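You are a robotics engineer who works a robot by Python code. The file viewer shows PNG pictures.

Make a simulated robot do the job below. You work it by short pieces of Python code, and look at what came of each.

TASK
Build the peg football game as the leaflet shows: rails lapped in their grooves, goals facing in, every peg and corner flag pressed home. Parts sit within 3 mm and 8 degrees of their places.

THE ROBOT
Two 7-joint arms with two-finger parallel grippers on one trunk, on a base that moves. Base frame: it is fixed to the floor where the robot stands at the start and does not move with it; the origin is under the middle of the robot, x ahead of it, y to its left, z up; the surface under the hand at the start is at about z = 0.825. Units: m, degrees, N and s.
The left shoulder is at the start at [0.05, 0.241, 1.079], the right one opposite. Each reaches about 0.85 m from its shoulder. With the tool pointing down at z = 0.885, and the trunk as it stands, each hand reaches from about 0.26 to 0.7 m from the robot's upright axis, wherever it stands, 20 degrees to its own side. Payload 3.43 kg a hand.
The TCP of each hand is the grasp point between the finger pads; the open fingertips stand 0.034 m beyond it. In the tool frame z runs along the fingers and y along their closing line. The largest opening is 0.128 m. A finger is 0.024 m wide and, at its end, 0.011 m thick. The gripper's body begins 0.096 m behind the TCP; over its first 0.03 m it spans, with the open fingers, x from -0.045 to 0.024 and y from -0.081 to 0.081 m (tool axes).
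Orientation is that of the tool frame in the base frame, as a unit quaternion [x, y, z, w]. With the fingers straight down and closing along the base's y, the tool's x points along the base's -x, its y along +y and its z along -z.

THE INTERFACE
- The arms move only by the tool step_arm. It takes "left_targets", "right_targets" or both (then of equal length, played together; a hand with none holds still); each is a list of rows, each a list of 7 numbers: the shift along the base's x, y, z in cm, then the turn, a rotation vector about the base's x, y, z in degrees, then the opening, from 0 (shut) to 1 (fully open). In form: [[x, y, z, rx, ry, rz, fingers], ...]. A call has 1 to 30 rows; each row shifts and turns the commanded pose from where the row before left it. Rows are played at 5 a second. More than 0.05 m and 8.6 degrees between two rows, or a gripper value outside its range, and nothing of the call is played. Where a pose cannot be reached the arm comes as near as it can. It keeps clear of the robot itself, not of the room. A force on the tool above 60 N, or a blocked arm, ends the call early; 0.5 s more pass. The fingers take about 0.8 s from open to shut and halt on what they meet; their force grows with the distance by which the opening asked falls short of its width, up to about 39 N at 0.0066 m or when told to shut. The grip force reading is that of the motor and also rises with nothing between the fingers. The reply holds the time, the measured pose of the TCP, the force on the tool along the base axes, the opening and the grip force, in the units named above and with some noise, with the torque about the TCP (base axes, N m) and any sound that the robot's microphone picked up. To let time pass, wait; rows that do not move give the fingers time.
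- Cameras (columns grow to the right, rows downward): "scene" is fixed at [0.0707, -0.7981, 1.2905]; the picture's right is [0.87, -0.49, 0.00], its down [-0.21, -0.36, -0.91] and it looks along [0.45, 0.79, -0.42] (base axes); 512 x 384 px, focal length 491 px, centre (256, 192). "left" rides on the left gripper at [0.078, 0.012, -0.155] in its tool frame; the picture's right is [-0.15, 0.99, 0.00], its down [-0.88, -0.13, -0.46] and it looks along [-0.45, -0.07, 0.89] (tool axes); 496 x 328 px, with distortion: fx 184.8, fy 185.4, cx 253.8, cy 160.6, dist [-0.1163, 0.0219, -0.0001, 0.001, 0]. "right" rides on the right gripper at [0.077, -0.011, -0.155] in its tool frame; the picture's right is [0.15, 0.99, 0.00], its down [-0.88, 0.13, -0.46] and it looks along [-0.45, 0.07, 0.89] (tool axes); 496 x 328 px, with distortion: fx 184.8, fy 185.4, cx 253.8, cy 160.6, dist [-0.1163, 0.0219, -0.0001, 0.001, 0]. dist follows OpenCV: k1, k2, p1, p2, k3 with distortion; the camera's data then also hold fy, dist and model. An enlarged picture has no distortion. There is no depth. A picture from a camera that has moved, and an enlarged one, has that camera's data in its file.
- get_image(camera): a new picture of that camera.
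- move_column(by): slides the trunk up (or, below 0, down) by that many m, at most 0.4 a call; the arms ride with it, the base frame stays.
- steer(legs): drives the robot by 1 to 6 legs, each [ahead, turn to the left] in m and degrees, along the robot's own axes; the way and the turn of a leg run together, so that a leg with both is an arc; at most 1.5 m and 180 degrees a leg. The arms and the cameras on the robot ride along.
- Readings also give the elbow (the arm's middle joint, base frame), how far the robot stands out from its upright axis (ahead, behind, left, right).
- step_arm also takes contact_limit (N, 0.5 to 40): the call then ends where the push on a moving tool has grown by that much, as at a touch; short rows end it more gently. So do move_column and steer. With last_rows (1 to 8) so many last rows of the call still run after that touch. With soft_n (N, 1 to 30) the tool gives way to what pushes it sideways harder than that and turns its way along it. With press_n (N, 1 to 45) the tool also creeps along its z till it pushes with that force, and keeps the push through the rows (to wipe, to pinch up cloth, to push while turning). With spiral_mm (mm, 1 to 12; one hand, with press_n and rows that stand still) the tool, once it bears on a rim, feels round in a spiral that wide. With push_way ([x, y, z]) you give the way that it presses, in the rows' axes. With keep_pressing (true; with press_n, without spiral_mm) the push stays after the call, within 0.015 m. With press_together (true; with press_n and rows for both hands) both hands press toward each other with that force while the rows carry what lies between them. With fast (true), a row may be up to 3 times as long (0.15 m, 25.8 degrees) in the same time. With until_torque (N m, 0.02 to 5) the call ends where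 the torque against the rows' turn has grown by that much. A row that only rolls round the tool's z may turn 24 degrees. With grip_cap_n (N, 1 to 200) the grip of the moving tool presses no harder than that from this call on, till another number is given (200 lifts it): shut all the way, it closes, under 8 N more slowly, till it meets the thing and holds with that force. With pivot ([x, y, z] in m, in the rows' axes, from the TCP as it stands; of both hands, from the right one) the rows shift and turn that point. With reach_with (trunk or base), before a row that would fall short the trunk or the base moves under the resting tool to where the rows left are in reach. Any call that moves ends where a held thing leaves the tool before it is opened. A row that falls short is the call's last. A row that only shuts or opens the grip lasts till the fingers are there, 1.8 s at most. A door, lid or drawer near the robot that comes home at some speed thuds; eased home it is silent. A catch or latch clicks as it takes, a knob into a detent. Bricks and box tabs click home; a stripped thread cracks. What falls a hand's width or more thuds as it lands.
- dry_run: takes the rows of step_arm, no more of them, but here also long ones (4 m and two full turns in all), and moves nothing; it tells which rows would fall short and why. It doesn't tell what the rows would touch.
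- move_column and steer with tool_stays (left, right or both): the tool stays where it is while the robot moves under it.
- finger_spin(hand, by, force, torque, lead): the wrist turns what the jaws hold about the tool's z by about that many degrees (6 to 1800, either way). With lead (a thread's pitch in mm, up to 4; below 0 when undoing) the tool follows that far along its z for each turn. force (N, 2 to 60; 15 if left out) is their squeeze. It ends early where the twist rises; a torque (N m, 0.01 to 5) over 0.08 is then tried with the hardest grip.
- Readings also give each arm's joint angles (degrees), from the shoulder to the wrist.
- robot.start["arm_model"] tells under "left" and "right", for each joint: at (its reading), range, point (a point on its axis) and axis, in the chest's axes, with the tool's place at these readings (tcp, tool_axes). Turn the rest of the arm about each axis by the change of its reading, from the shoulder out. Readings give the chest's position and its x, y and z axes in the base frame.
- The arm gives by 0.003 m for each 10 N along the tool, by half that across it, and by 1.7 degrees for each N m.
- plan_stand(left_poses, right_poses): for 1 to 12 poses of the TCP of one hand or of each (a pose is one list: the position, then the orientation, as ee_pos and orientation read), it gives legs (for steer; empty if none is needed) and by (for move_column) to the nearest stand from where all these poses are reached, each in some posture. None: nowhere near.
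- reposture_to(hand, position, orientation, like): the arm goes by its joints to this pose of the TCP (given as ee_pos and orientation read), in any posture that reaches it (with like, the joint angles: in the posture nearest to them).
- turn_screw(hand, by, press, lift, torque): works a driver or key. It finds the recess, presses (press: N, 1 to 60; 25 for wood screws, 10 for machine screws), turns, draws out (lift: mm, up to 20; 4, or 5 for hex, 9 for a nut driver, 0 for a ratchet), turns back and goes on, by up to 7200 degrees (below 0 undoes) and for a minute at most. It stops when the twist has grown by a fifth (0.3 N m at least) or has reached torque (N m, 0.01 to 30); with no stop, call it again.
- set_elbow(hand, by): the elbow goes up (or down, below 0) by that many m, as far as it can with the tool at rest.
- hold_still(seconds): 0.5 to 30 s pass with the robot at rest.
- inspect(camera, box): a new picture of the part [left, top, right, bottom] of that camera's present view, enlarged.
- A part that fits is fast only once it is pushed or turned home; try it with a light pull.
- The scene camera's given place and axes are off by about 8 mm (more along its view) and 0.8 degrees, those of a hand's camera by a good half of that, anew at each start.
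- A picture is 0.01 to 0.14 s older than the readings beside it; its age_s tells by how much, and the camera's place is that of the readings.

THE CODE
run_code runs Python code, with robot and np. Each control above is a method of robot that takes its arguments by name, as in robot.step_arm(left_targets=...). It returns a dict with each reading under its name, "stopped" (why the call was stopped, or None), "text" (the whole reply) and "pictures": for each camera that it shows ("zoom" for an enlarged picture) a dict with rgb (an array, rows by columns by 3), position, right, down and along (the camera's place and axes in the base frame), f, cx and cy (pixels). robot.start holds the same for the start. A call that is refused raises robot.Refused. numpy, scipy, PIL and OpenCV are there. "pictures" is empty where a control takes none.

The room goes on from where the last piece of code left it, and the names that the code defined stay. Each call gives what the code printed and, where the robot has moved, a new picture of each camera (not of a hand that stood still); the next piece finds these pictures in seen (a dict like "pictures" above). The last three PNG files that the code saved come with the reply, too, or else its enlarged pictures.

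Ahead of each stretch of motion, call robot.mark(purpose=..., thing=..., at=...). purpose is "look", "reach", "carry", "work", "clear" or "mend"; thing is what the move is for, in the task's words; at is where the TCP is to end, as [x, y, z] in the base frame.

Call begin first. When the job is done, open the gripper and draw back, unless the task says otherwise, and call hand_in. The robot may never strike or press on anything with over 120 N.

Request:
begin()

```text
The code runs in /workdir/runs/start0.
time_s: 0.0
left_ee_pos: [0.4328, 0.079, 1.1644]
left_orientation: [0.001, 1.0, 0.0, 0.0]
left_wrist_force: [0.5, 0.1, -0.4]
left_wrist_torque: [-0.03, 0.0, 0.06]
left_opening: 0.1282
left_finger_force: 0.1
left_joint angles: [127.3, 15.8, -85.2, 68.8, 120.5, -115.2, 61.6]
left_elbow: [0.2905, 0.3047, 1.2645]
right_ee_pos: [0.4038, -0.3138, 1.1534]
right_orientation: [0.0, 1.0, 0.001, 0.0]
right_wrist_force: [0.0, -0.3, -0.5]
right_wrist_torque: [-0.02, -0.03, 0.02]
right_opening: 0.1279
right_finger_force: 0.0
right_joint angles: [-20.9, 137.3, 46.3, 84.9, -46.2, 105.7, -150.7]
right_elbow: [0.1494, -0.4403, 1.2966]
trunk travel left (down, up): [-0.25, 0.151]
robot x, y, heading: [-0.0017, -0.0018, -0.4]
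stands out: [0.479, 0.28, 0.371, 0.514]
chest position: [-0.0011, -0.0002, 1.0798]
chest axes: [[1.0, 0.0, 0.0], [0.0, 1.0, 0.0], [0.0, 0.0, 1.0]]
at 0 s; pictures: scene, right, left
```

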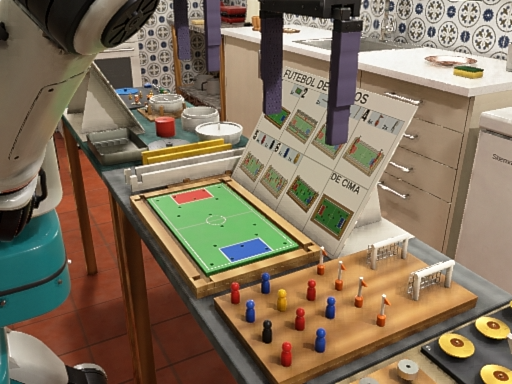

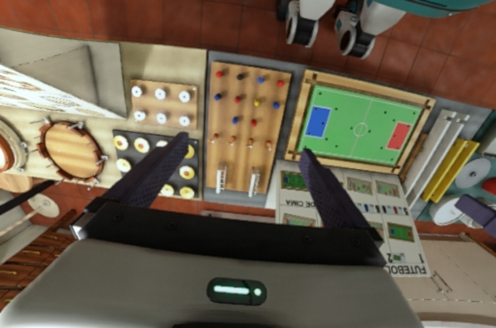

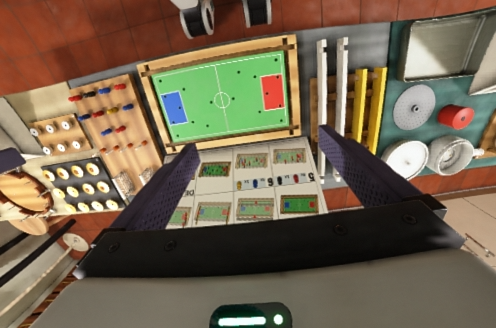

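```python
import json
print(robot.start.keys())
print(robot.start["arm_model"])
for k,v in robot.start["pictures"].items():
    print(k,{a:b for a,b in v.items() if a!='rgb'})
from PIL import Image
r=robot.inspect(camera="scene",box=[230,55,430,255])
print(r["text"])
z=r["pictures"]["zoom"]
print(z['rgb'].shape,{a:b for a,b in z.items() if a!='rgb'})
```

```text
dict_keys(['stopped', 'text', 'time_s', 'left_ee_pos', 'left_orientation', 'left_wrist_force', 'left_wrist_torque', 'left_opening', 'left_finger_force', 'left_joint angles', 'left_elbow', 'right_ee_pos', 'right_orientation', 'right_wrist_force', 'right_wrist_torque', 'right_opening', 'right_finger_force', 'right_joint angles', 'right_elbow', 'trunk travel left (down, up)', 'robot x, y, heading', 'stands out', 'chest position', 'chest axes', 'pictures', 'arm_model'])
{'left': {'at': [127.26, 15.79, -85.24, 68.81, 120.54, -115.17, 61.55], 'range': [[-66.0, 170.0], [-23.0, 147.0], [-147.0, 147.0], [2.0, 144.0], [-164.0, 164.0], [-115.0, 115.0], [-172.0, 172.0]], 'point': [[0.05, 0.1768, 0.0], [0.05, 0.2412, 0.0], [0.1212, 0.2665, 0.0542], [0.2907, 0.3063, 0.1852], [0.3452, 0.2419, 0.2352], [0.4332, 0.0796, 0.322], [0.4332, 0.0796, 0.267]], 'axis': [[0.0, -1.0, 0.0], [-0.6054, 0.0, 0.7959], [-0.7659, -0.2721, -0.5825], [0.6213, -0.0799, -0.7795], [-0.4312, 0.7958, -0.4252], [-0.8792, -0.4764, 0.0], [0.0, -0.0001, 1.0]], 'slides': [False, False, False, False, False, False, False], 'tcp': [0.4332, 0.0796, 0.086], 'tool_axes': [[-1.0, 0.0, 0.0], [0.0, 1.0, 0.0001], [0.0, 0.0001, -1.0]]}, 'right': {'at': [-20.94, 137.33, 46.27, 84.91, -46.19, 105.66, -150.72], 'range': [[-66.0, 170.0], [-23.0, 147.0], [-147.0, 147.0], [2.0, 144.0], [-164.0, 164.0], [-115.0, 115.0], [-172.0, 172.0]], 'point': [[0.05, -0.1767, 0.0], [0.05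, -0.2411, 0.0], [0.0744, -0.3042, 0.0639], [0.1479, -0.4406, 0.2171], [0.2324, -0.41, 0.2564], [0.4039, -0.3143, 0.3115], [0.4039, -0.3142, 0.2565]], 'axis': [[0.0, -1.0, 0.0], [-0.9339, 0.0, 0.3574], [0.2628, -0.6777, 0.6867], [-0.5074, 0.5083, 0.6958], [0.8407, 0.4691, 0.2703], [-0.4877, 0.873, 0.0016], [-0.0005, 0.0016, -1.0]], 'slides': [False, False, False, False, False, False, False], 'tcp': [0.4038, -0.3139, 0.0755], 'tool_axes': [[-1.0, 0.0016, 0.0005], [0.0016, 1.0, 0.0016], [-0.0005, 0.0016, -1.0]]}}
scene {'position': array([ 0.0707, -0.7981,  1.2905]), 'right': array([ 0.8699, -0.4933,  0.    ]), 'down': array([-0.2061, -0.3634, -0.9085]), 'along': array([ 0.4482,  0.7903, -0.4178]), 'f': 490.9, 'cx': 256.0, 'cy': 192.0, 'age_s': 0.072}
right {'position': array([ 0.3242, -0.3261,  1.3092]), 'right': array([-0.1461,  0.9892,  0.0025]), 'down': array([0.8807, 0.1288, 0.4558]), 'along': array([ 0.4506,  0.0688, -0.89  ]), 'f': 184.8, 'cx': 253.8, 'cy': 160.6, 'fy': 185.4, 'dist': array([-1.163e-01,  2.190e-02, -1.000e-04,  1.000e-03,  0.000e+00]), 'model': 'radial', 'age_s': 0.043}
left {'position': array([0.3549, 0.0895, 1.3196]), 'right': array([0.1463, 0.9892, 0.0013]), 'down': array([ 0.8808, -0.1308,  0.4549]), 'along': array([ 0.4502, -0.0654, -0.8905]), 'f': 184.8, 'cx': 253.8, 'cy': 160.6, 'fy': 185.4, 'dist': array([-1.163e-01,  2.190e-02, -1.000e-04,  1.000e-03,  0.000e+00]), 'model': 'radial', 'age_s': 0.041}
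1.92 times; it has an f, cx and cy of its own
(384, 512, 3) {'position': array([ 0.0707, -0.7981,  1.2905]), 'right': array([ 0.8699, -0.4933,  0.    ]), 'down': array([-0.2061, -0.3634, -0.9085]), 'along': array([ 0.4482,  0.7903, -0.4178]), 'f': 942.6, 'cx': 113.9, 'cy': 263.0, 'age_s': 0.072}
at 0 s; pictures: 002_zoom.png
```

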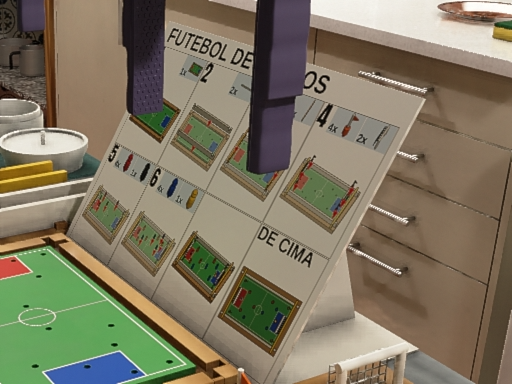

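```python
import os
print(os.listdir('.'))
def insp(cam,box,name=None):
    r=robot.inspect(camera=cam,box=box)
    z=r["pictures"]["zoom"]
    if name: Image.fromarray(z['rgb']).save(name)
    return z
zs={}
zs['a']=insp("scene",[300,168,385,242])
zs['b']=insp("scene",[235,130,320,210])
zs['c']=insp("scene",[325,100,410,180])
```

```text
['now.json', '.link', '.new', '.mark', '.shown', 'printed.txt', 'pics']
at 0 s; pictures: 003_zoom.png, 004_zoom.png, 005_zoom.png
```

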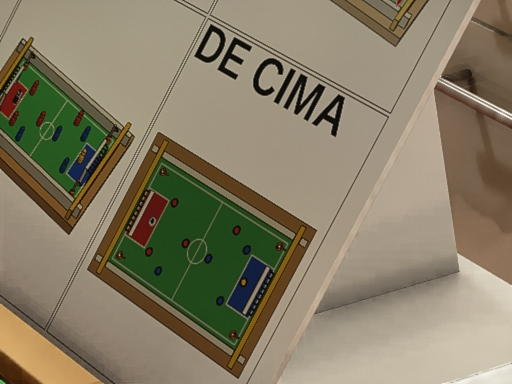

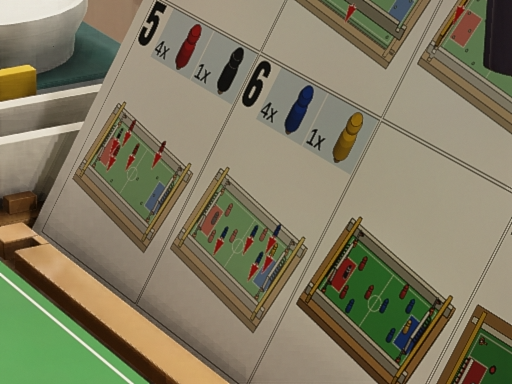

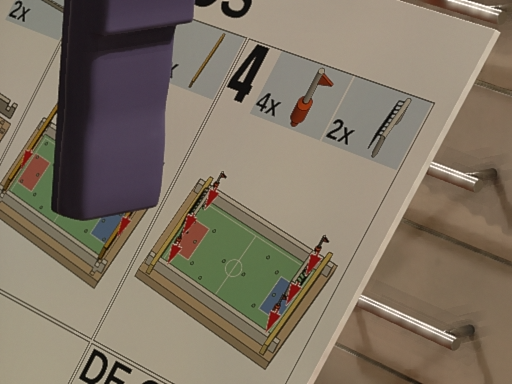

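```python
zs['d']=insp("scene",[262,70,347,150])
zs['e']=insp("left",[190,140,330,232])
zs['f']=insp("right",[275,165,420,280])
```

```text
at 0 s; pictures: 006_zoom.png, 007_zoom.png, 008_zoom.png
```

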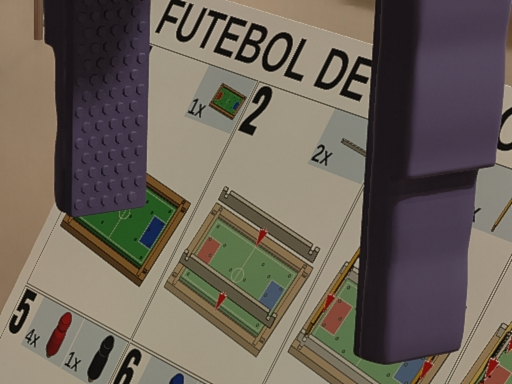

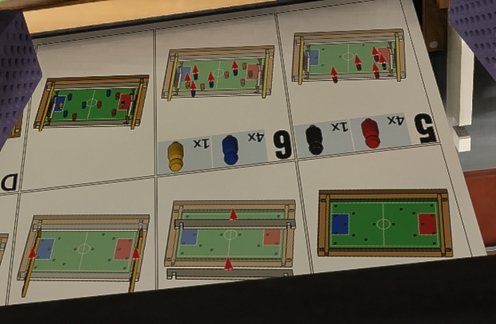

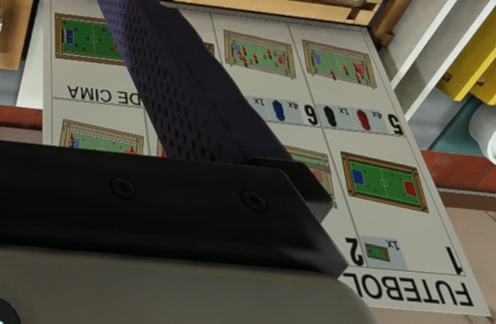

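```python
zs['g']=insp("left",[130,25,315,160])
zs['h']=insp("left",[295,25,405,190])
zs['i']=insp("right",[195,55,300,200])
```

```text
at 0 s; pictures: 009_zoom.png, 010_zoom.png, 011_zoom.png
```

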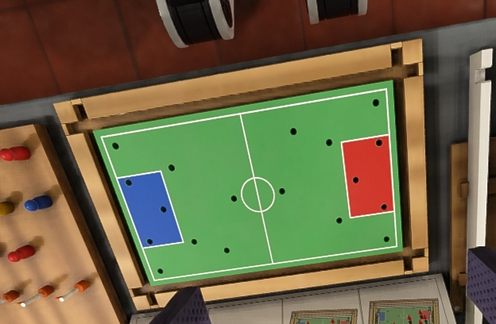

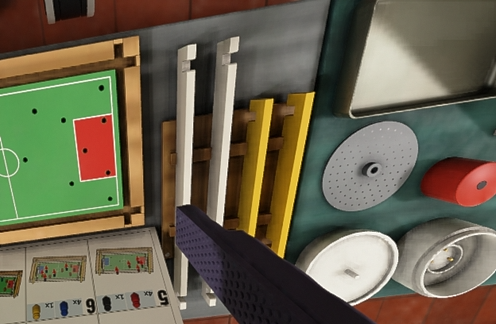

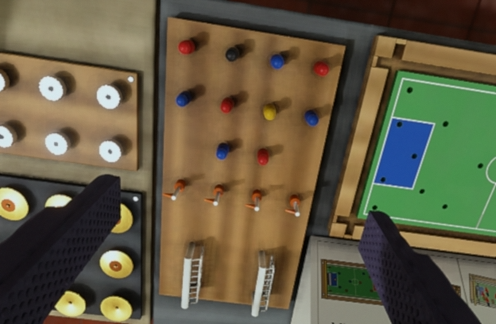

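```python
zs['j']=insp("scene",[115,125,255,215])
zs['k']=insp("scene",[120,165,335,305])
zs['l']=insp("scene",[210,225,480,384])
```

```text
at 0 s; pictures: 012_zoom.png, 013_zoom.png, 014_zoom.png
```

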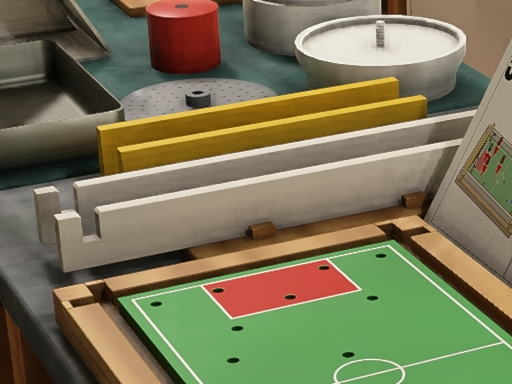

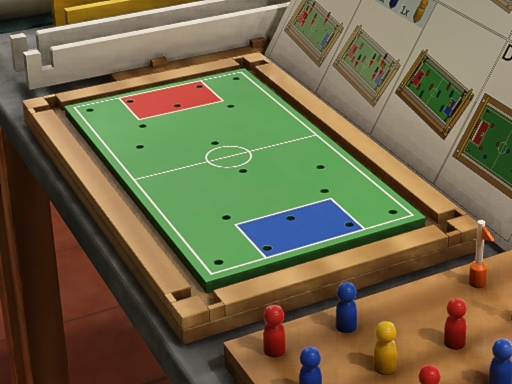

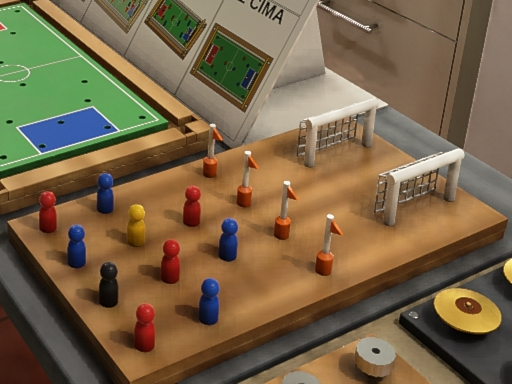

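```python
import cv2
def mosaic(cam,box,S=6):
    # stitches enlarged pictures (no distortion) into one pinhole picture
    W,H=(512,384) if cam=='scene' else (496,328)
    w,h=W/S,H/S
    xs=np.arange(box[0],box[2],w*0.9); ys=np.arange(box[1],box[3],h*0.9)
    out=None; tiles=[]
    for y in ys:
        for x in xs:
            x0=min(x,W-w); y0=min(y,H-h)
            z=robot.inspect(camera=cam,box=[x0,y0,x0+w,y0+h])["pictures"]["zoom"]
            tiles.append(z)
    return tiles
t=mosaic("scene",[228,62,425,255])
print(len(t),[(round(z['f'],1),z['cx'],z['cy']) for z in t])
def stitch(tiles,f=None):
    f=f or tiles[0]['f']
    x0=min((-z['cx'])/z['f']*f for z in tiles); x1=max((z['rgb'].shape[1]-z['cx'])/z['f']*f for z in tiles)
    y0=min((-z['cy'])/z['f']*f for z in tiles); y1=max((z['rgb'].shape[0]-z['cy'])/z['f']*f for z in tiles)
    W=int(x1-x0);H=int(y1-y0)
    out=np.zeros((H,W,3),np.uint8)
    for z in tiles:
        s=f/z['f']
        M=np.array([[s,0,-z['cx']*s-x0],[0,s,-z['cy']*s-y0]])
        im=cv2.warpAffine(z['rgb'],M,(W,H),flags=cv2.INTER_CUBIC)
        m=cv2.warpAffine(np.ones(z['rgb'].shape[:2],np.uint8),M,(W,H),flags=cv2.INTER_NEAREST)
        m=cv2.erode(m,np.ones((5,5),np.uint8))>0
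        out[m]=im[m]
    d=dict(tiles[0]); d.update(rgb=out,f=f,cx=-x0,cy=-y0)
    return d
L=stitch(t)
Image.fromarray(L['rgb']).save('leaf.png'); print(L['rgb'].shape)
```

```text
12 [(2945.5, 168.1, 780.0), (2945.5, -292.7, 780.0), (2945.5, -753.5, 780.0), (2945.5, 168.1, 434.4), (2945.5, -292.7, 434.4), (2945.5, -753.5, 434.4), (2945.5, 168.1, 88.8), (2945.5, -292.7, 88.8), (2945.5, -753.5, 88.8), (2945.5, 168.1, -256.8), (2945.5, -292.7, -256.8), (2945.5, -753.5, -256.8)]
(1420, 1433, 3)
at 0 s; pictures: leaf.png
```

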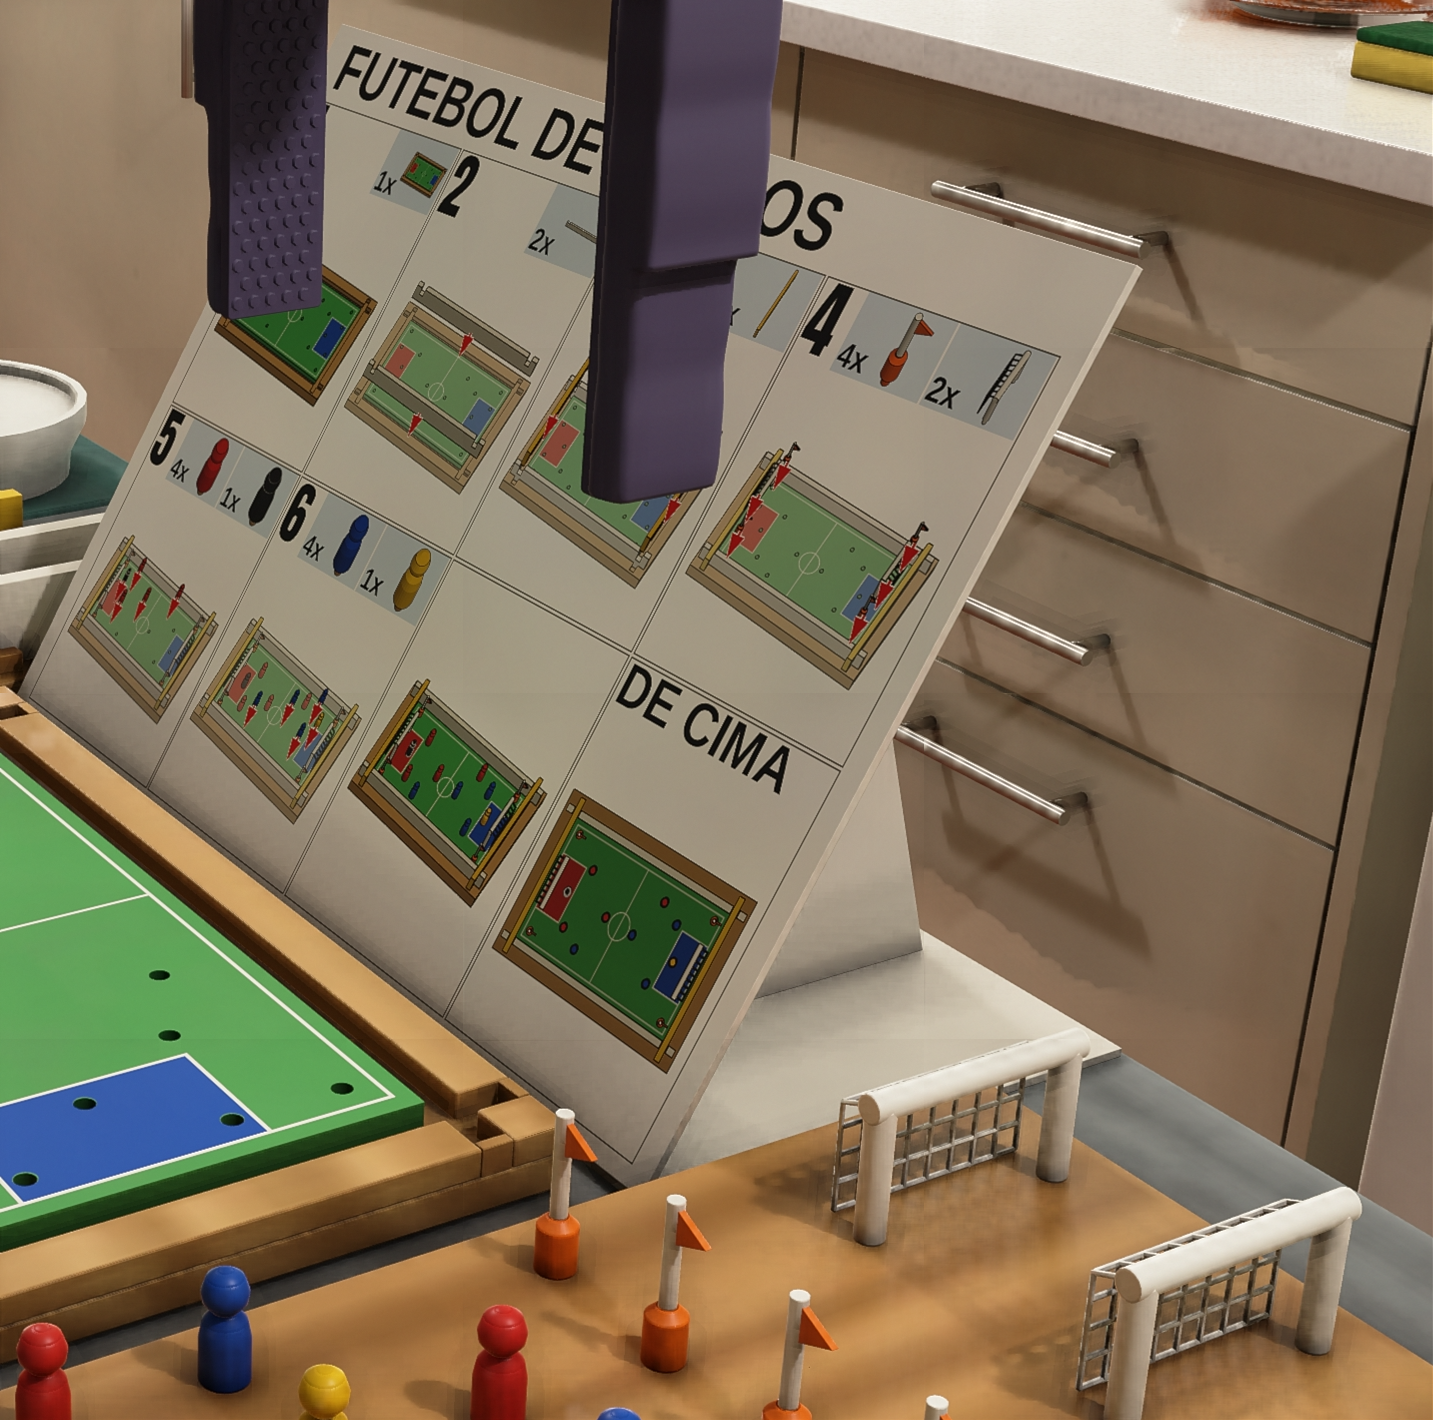

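```python
src=np.float32([[463,150],[1060,356],[633,1163],[150,787]])
# columns 2..4 (three panels), two rows
dst=np.float32([[700,50],[2800,50],[2800,1650],[700,1650]])
Hm=cv2.getPerspectiveTransform(src,dst)
R_=cv2.warpPerspective(L['rgb'],Hm,(2850,1700),flags=cv2.INTER_CUBIC)
Image.fromarray(R_[850:1700,1400:2850]).save('p1.png')
Image.fromarray(R_[850:1700,0:1450]).save('p2.png')
Image.fromarray(R_[0:850,700:2850]).save('p3.png')
```

```text
at 0 s; pictures: p1.png, p2.png
```

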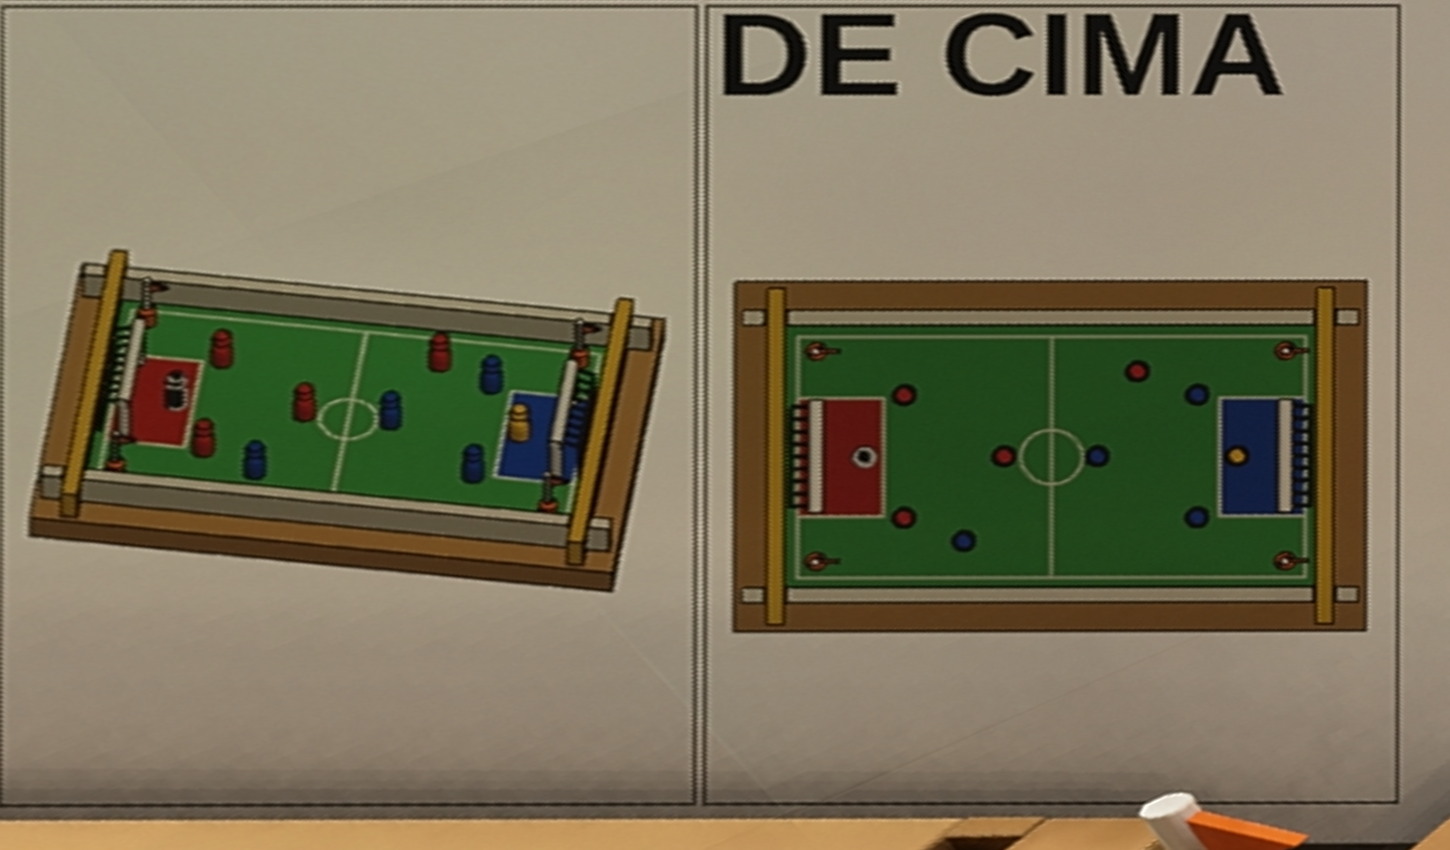

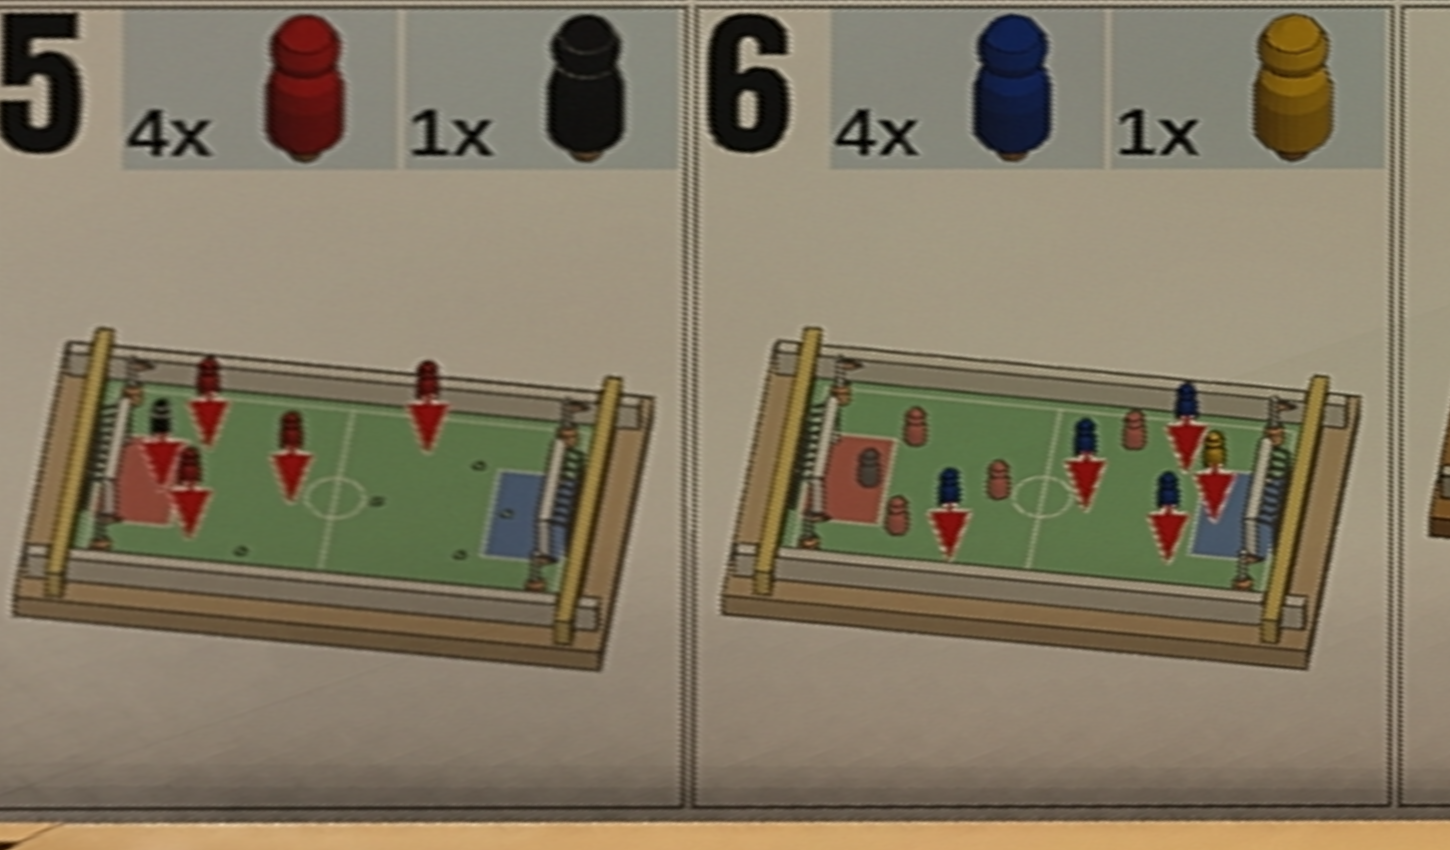

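View /workdir/runs/start0/p3.png

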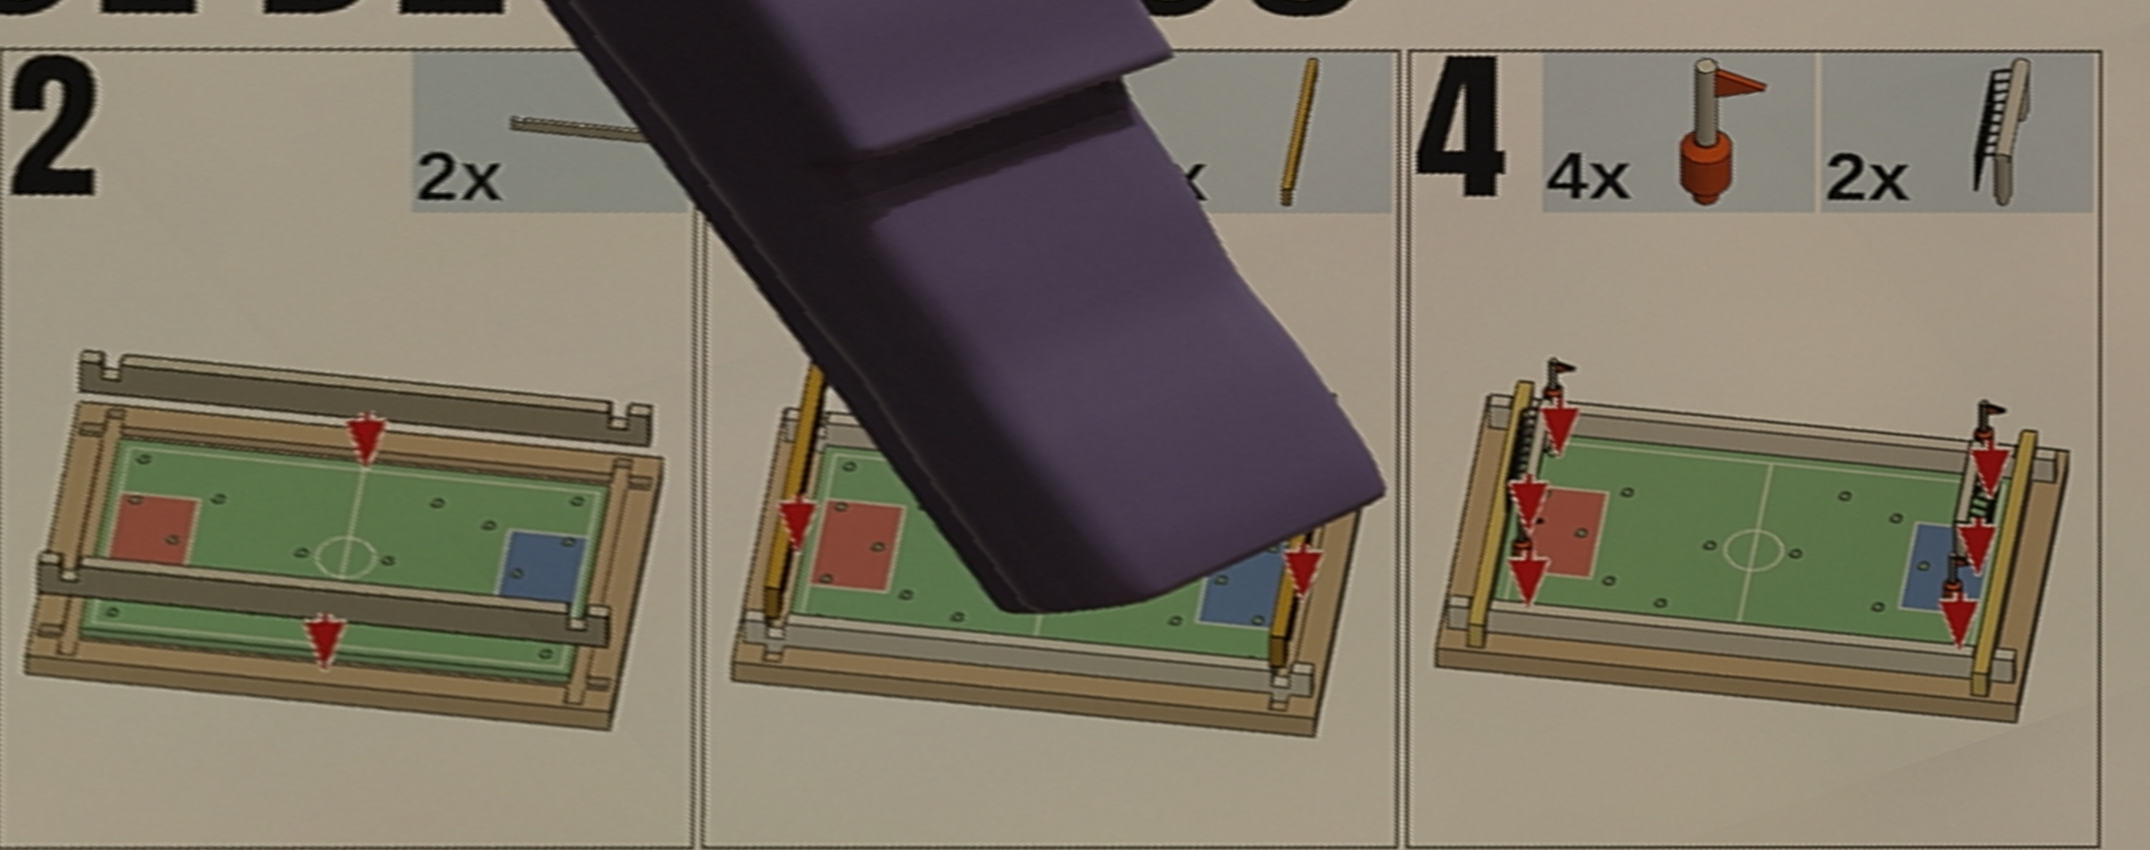

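```python
S0=stitch(mosaic("scene",[115,125,480,384]))
Image.fromarray(S0['rgb']).save('S0.png'); print(S0['rgb'].shape)
tl=mosaic("left",[60,30,400,190])
print([(round(z['f'],1),z['cx'],z['cy'],z['along']) for z in tl])
```

```text
(1554, 2355, 3)
[(822.1, 1022.2, 683.4, array([ 0.4502, -0.0654, -0.8905])), (881.4, 656.9, 694.4, array([ 0.4502, -0.0654, -0.8905])), (965.1, 269.1, 727.4, array([ 0.4502, -0.0654, -0.8905])), (897.0, -125.7, 699.9, array([ 0.4502, -0.0654, -0.8905])), (832.2, -489.1, 684.8, array([ 0.4502, -0.0654, -0.8905])), (841.7, 1026.7, 440.0, array([ 0.4502, -0.0654, -0.8905])), (986.8, 690.9, 467.2, array([ 0.4502, -0.0654, -0.8905])), (1051.4, 269.9, 476.0, array([ 0.4502, -0.0654, -0.8905])), (999.8, -155.7, 469.1, array([ 0.4502, -0.0654, -0.8905])), (869.1, -507.2, 445.6, array([ 0.4502, -0.0654, -0.8905])), (864.3, 1039.6, 187.7, array([ 0.4502, -0.0654, -0.8905])), (1024.4, 700.4, 190.6, array([ 0.4502, -0.0654, -0.8905])), (1086.9, 270.2, 190.9, array([ 0.4502, -0.0654, -0.8905])), (1042.7, -166.2, 190.8, array([ 0.4502, -0.0654, -0.8905])), (894.0, -520.8, 188.4, array([ 0.4502, -0.0654, -0.8905])), (846.2, 1029.2, -68.2, array([ 0.4502, -0.0654, -0.8905])), (1003.5, 696.8, -92.6, array([ 0.4502, -0.0654, -0.8905])), (1064.3, 269.9, -97.9, array([ 0.4502, -0.0654, -0.8905])), (1014.7, -160.2, -93.3, array([ 0.4502, -0.0654, -0.8905])), (874.0, -509.5, -72.5, array([ 0.4502, -0.0654, -0.8905]))]
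at 0 s; pictures: none, as the robot has not moved
```

```python
L0=stitch(tl,1000)
R0=stitch(mosaic("right",[200,50,485,200]),1000)
Image.fromarray(L0['rgb']).save('L0.png');Image.fromarray(R0['rgb']).save('R0.png')
print(L0['rgb'].shape,R0['rgb'].shape)
for d in (S0,L0,R0): print({a:b for a,b in d.items() if a!='rgb'})
```

```text
(1294, 2427, 3) (1305, 1862, 3)
{'position': array([ 0.0707, -0.7981,  1.2905]), 'right': array([ 0.8699, -0.4933,  0.    ]), 'down': array([-0.2061, -0.3634, -0.9085]), 'along': array([ 0.4482,  0.7903, -0.4178]), 'f': 2945.5, 'cx': 846.1, 'cy': 402.00000000000006, 'age_s': 0.072}
{'position': array([0.3549, 0.0895, 1.3196]), 'right': array([0.1463, 0.9892, 0.0013]), 'down': array([ 0.8808, -0.1308,  0.4549]), 'along': array([ 0.4502, -0.0654, -0.8905]), 'f': 1000, 'cx': 1243.4010461014475, 'cy': 831.2857316628147, 'age_s': 0.041}
{'position': array([ 0.3242, -0.3261,  1.3092]), 'right': array([-0.1461,  0.9892,  0.0025]), 'down': array([0.8807, 0.1288, 0.4558]), 'along': array([ 0.4506,  0.0688, -0.89  ]), 'f': 1000, 'cx': 320.8095381224326, 'cy': 709.8347009156855, 'age_s': 0.043}
at 0 s; pictures: R0.png
```

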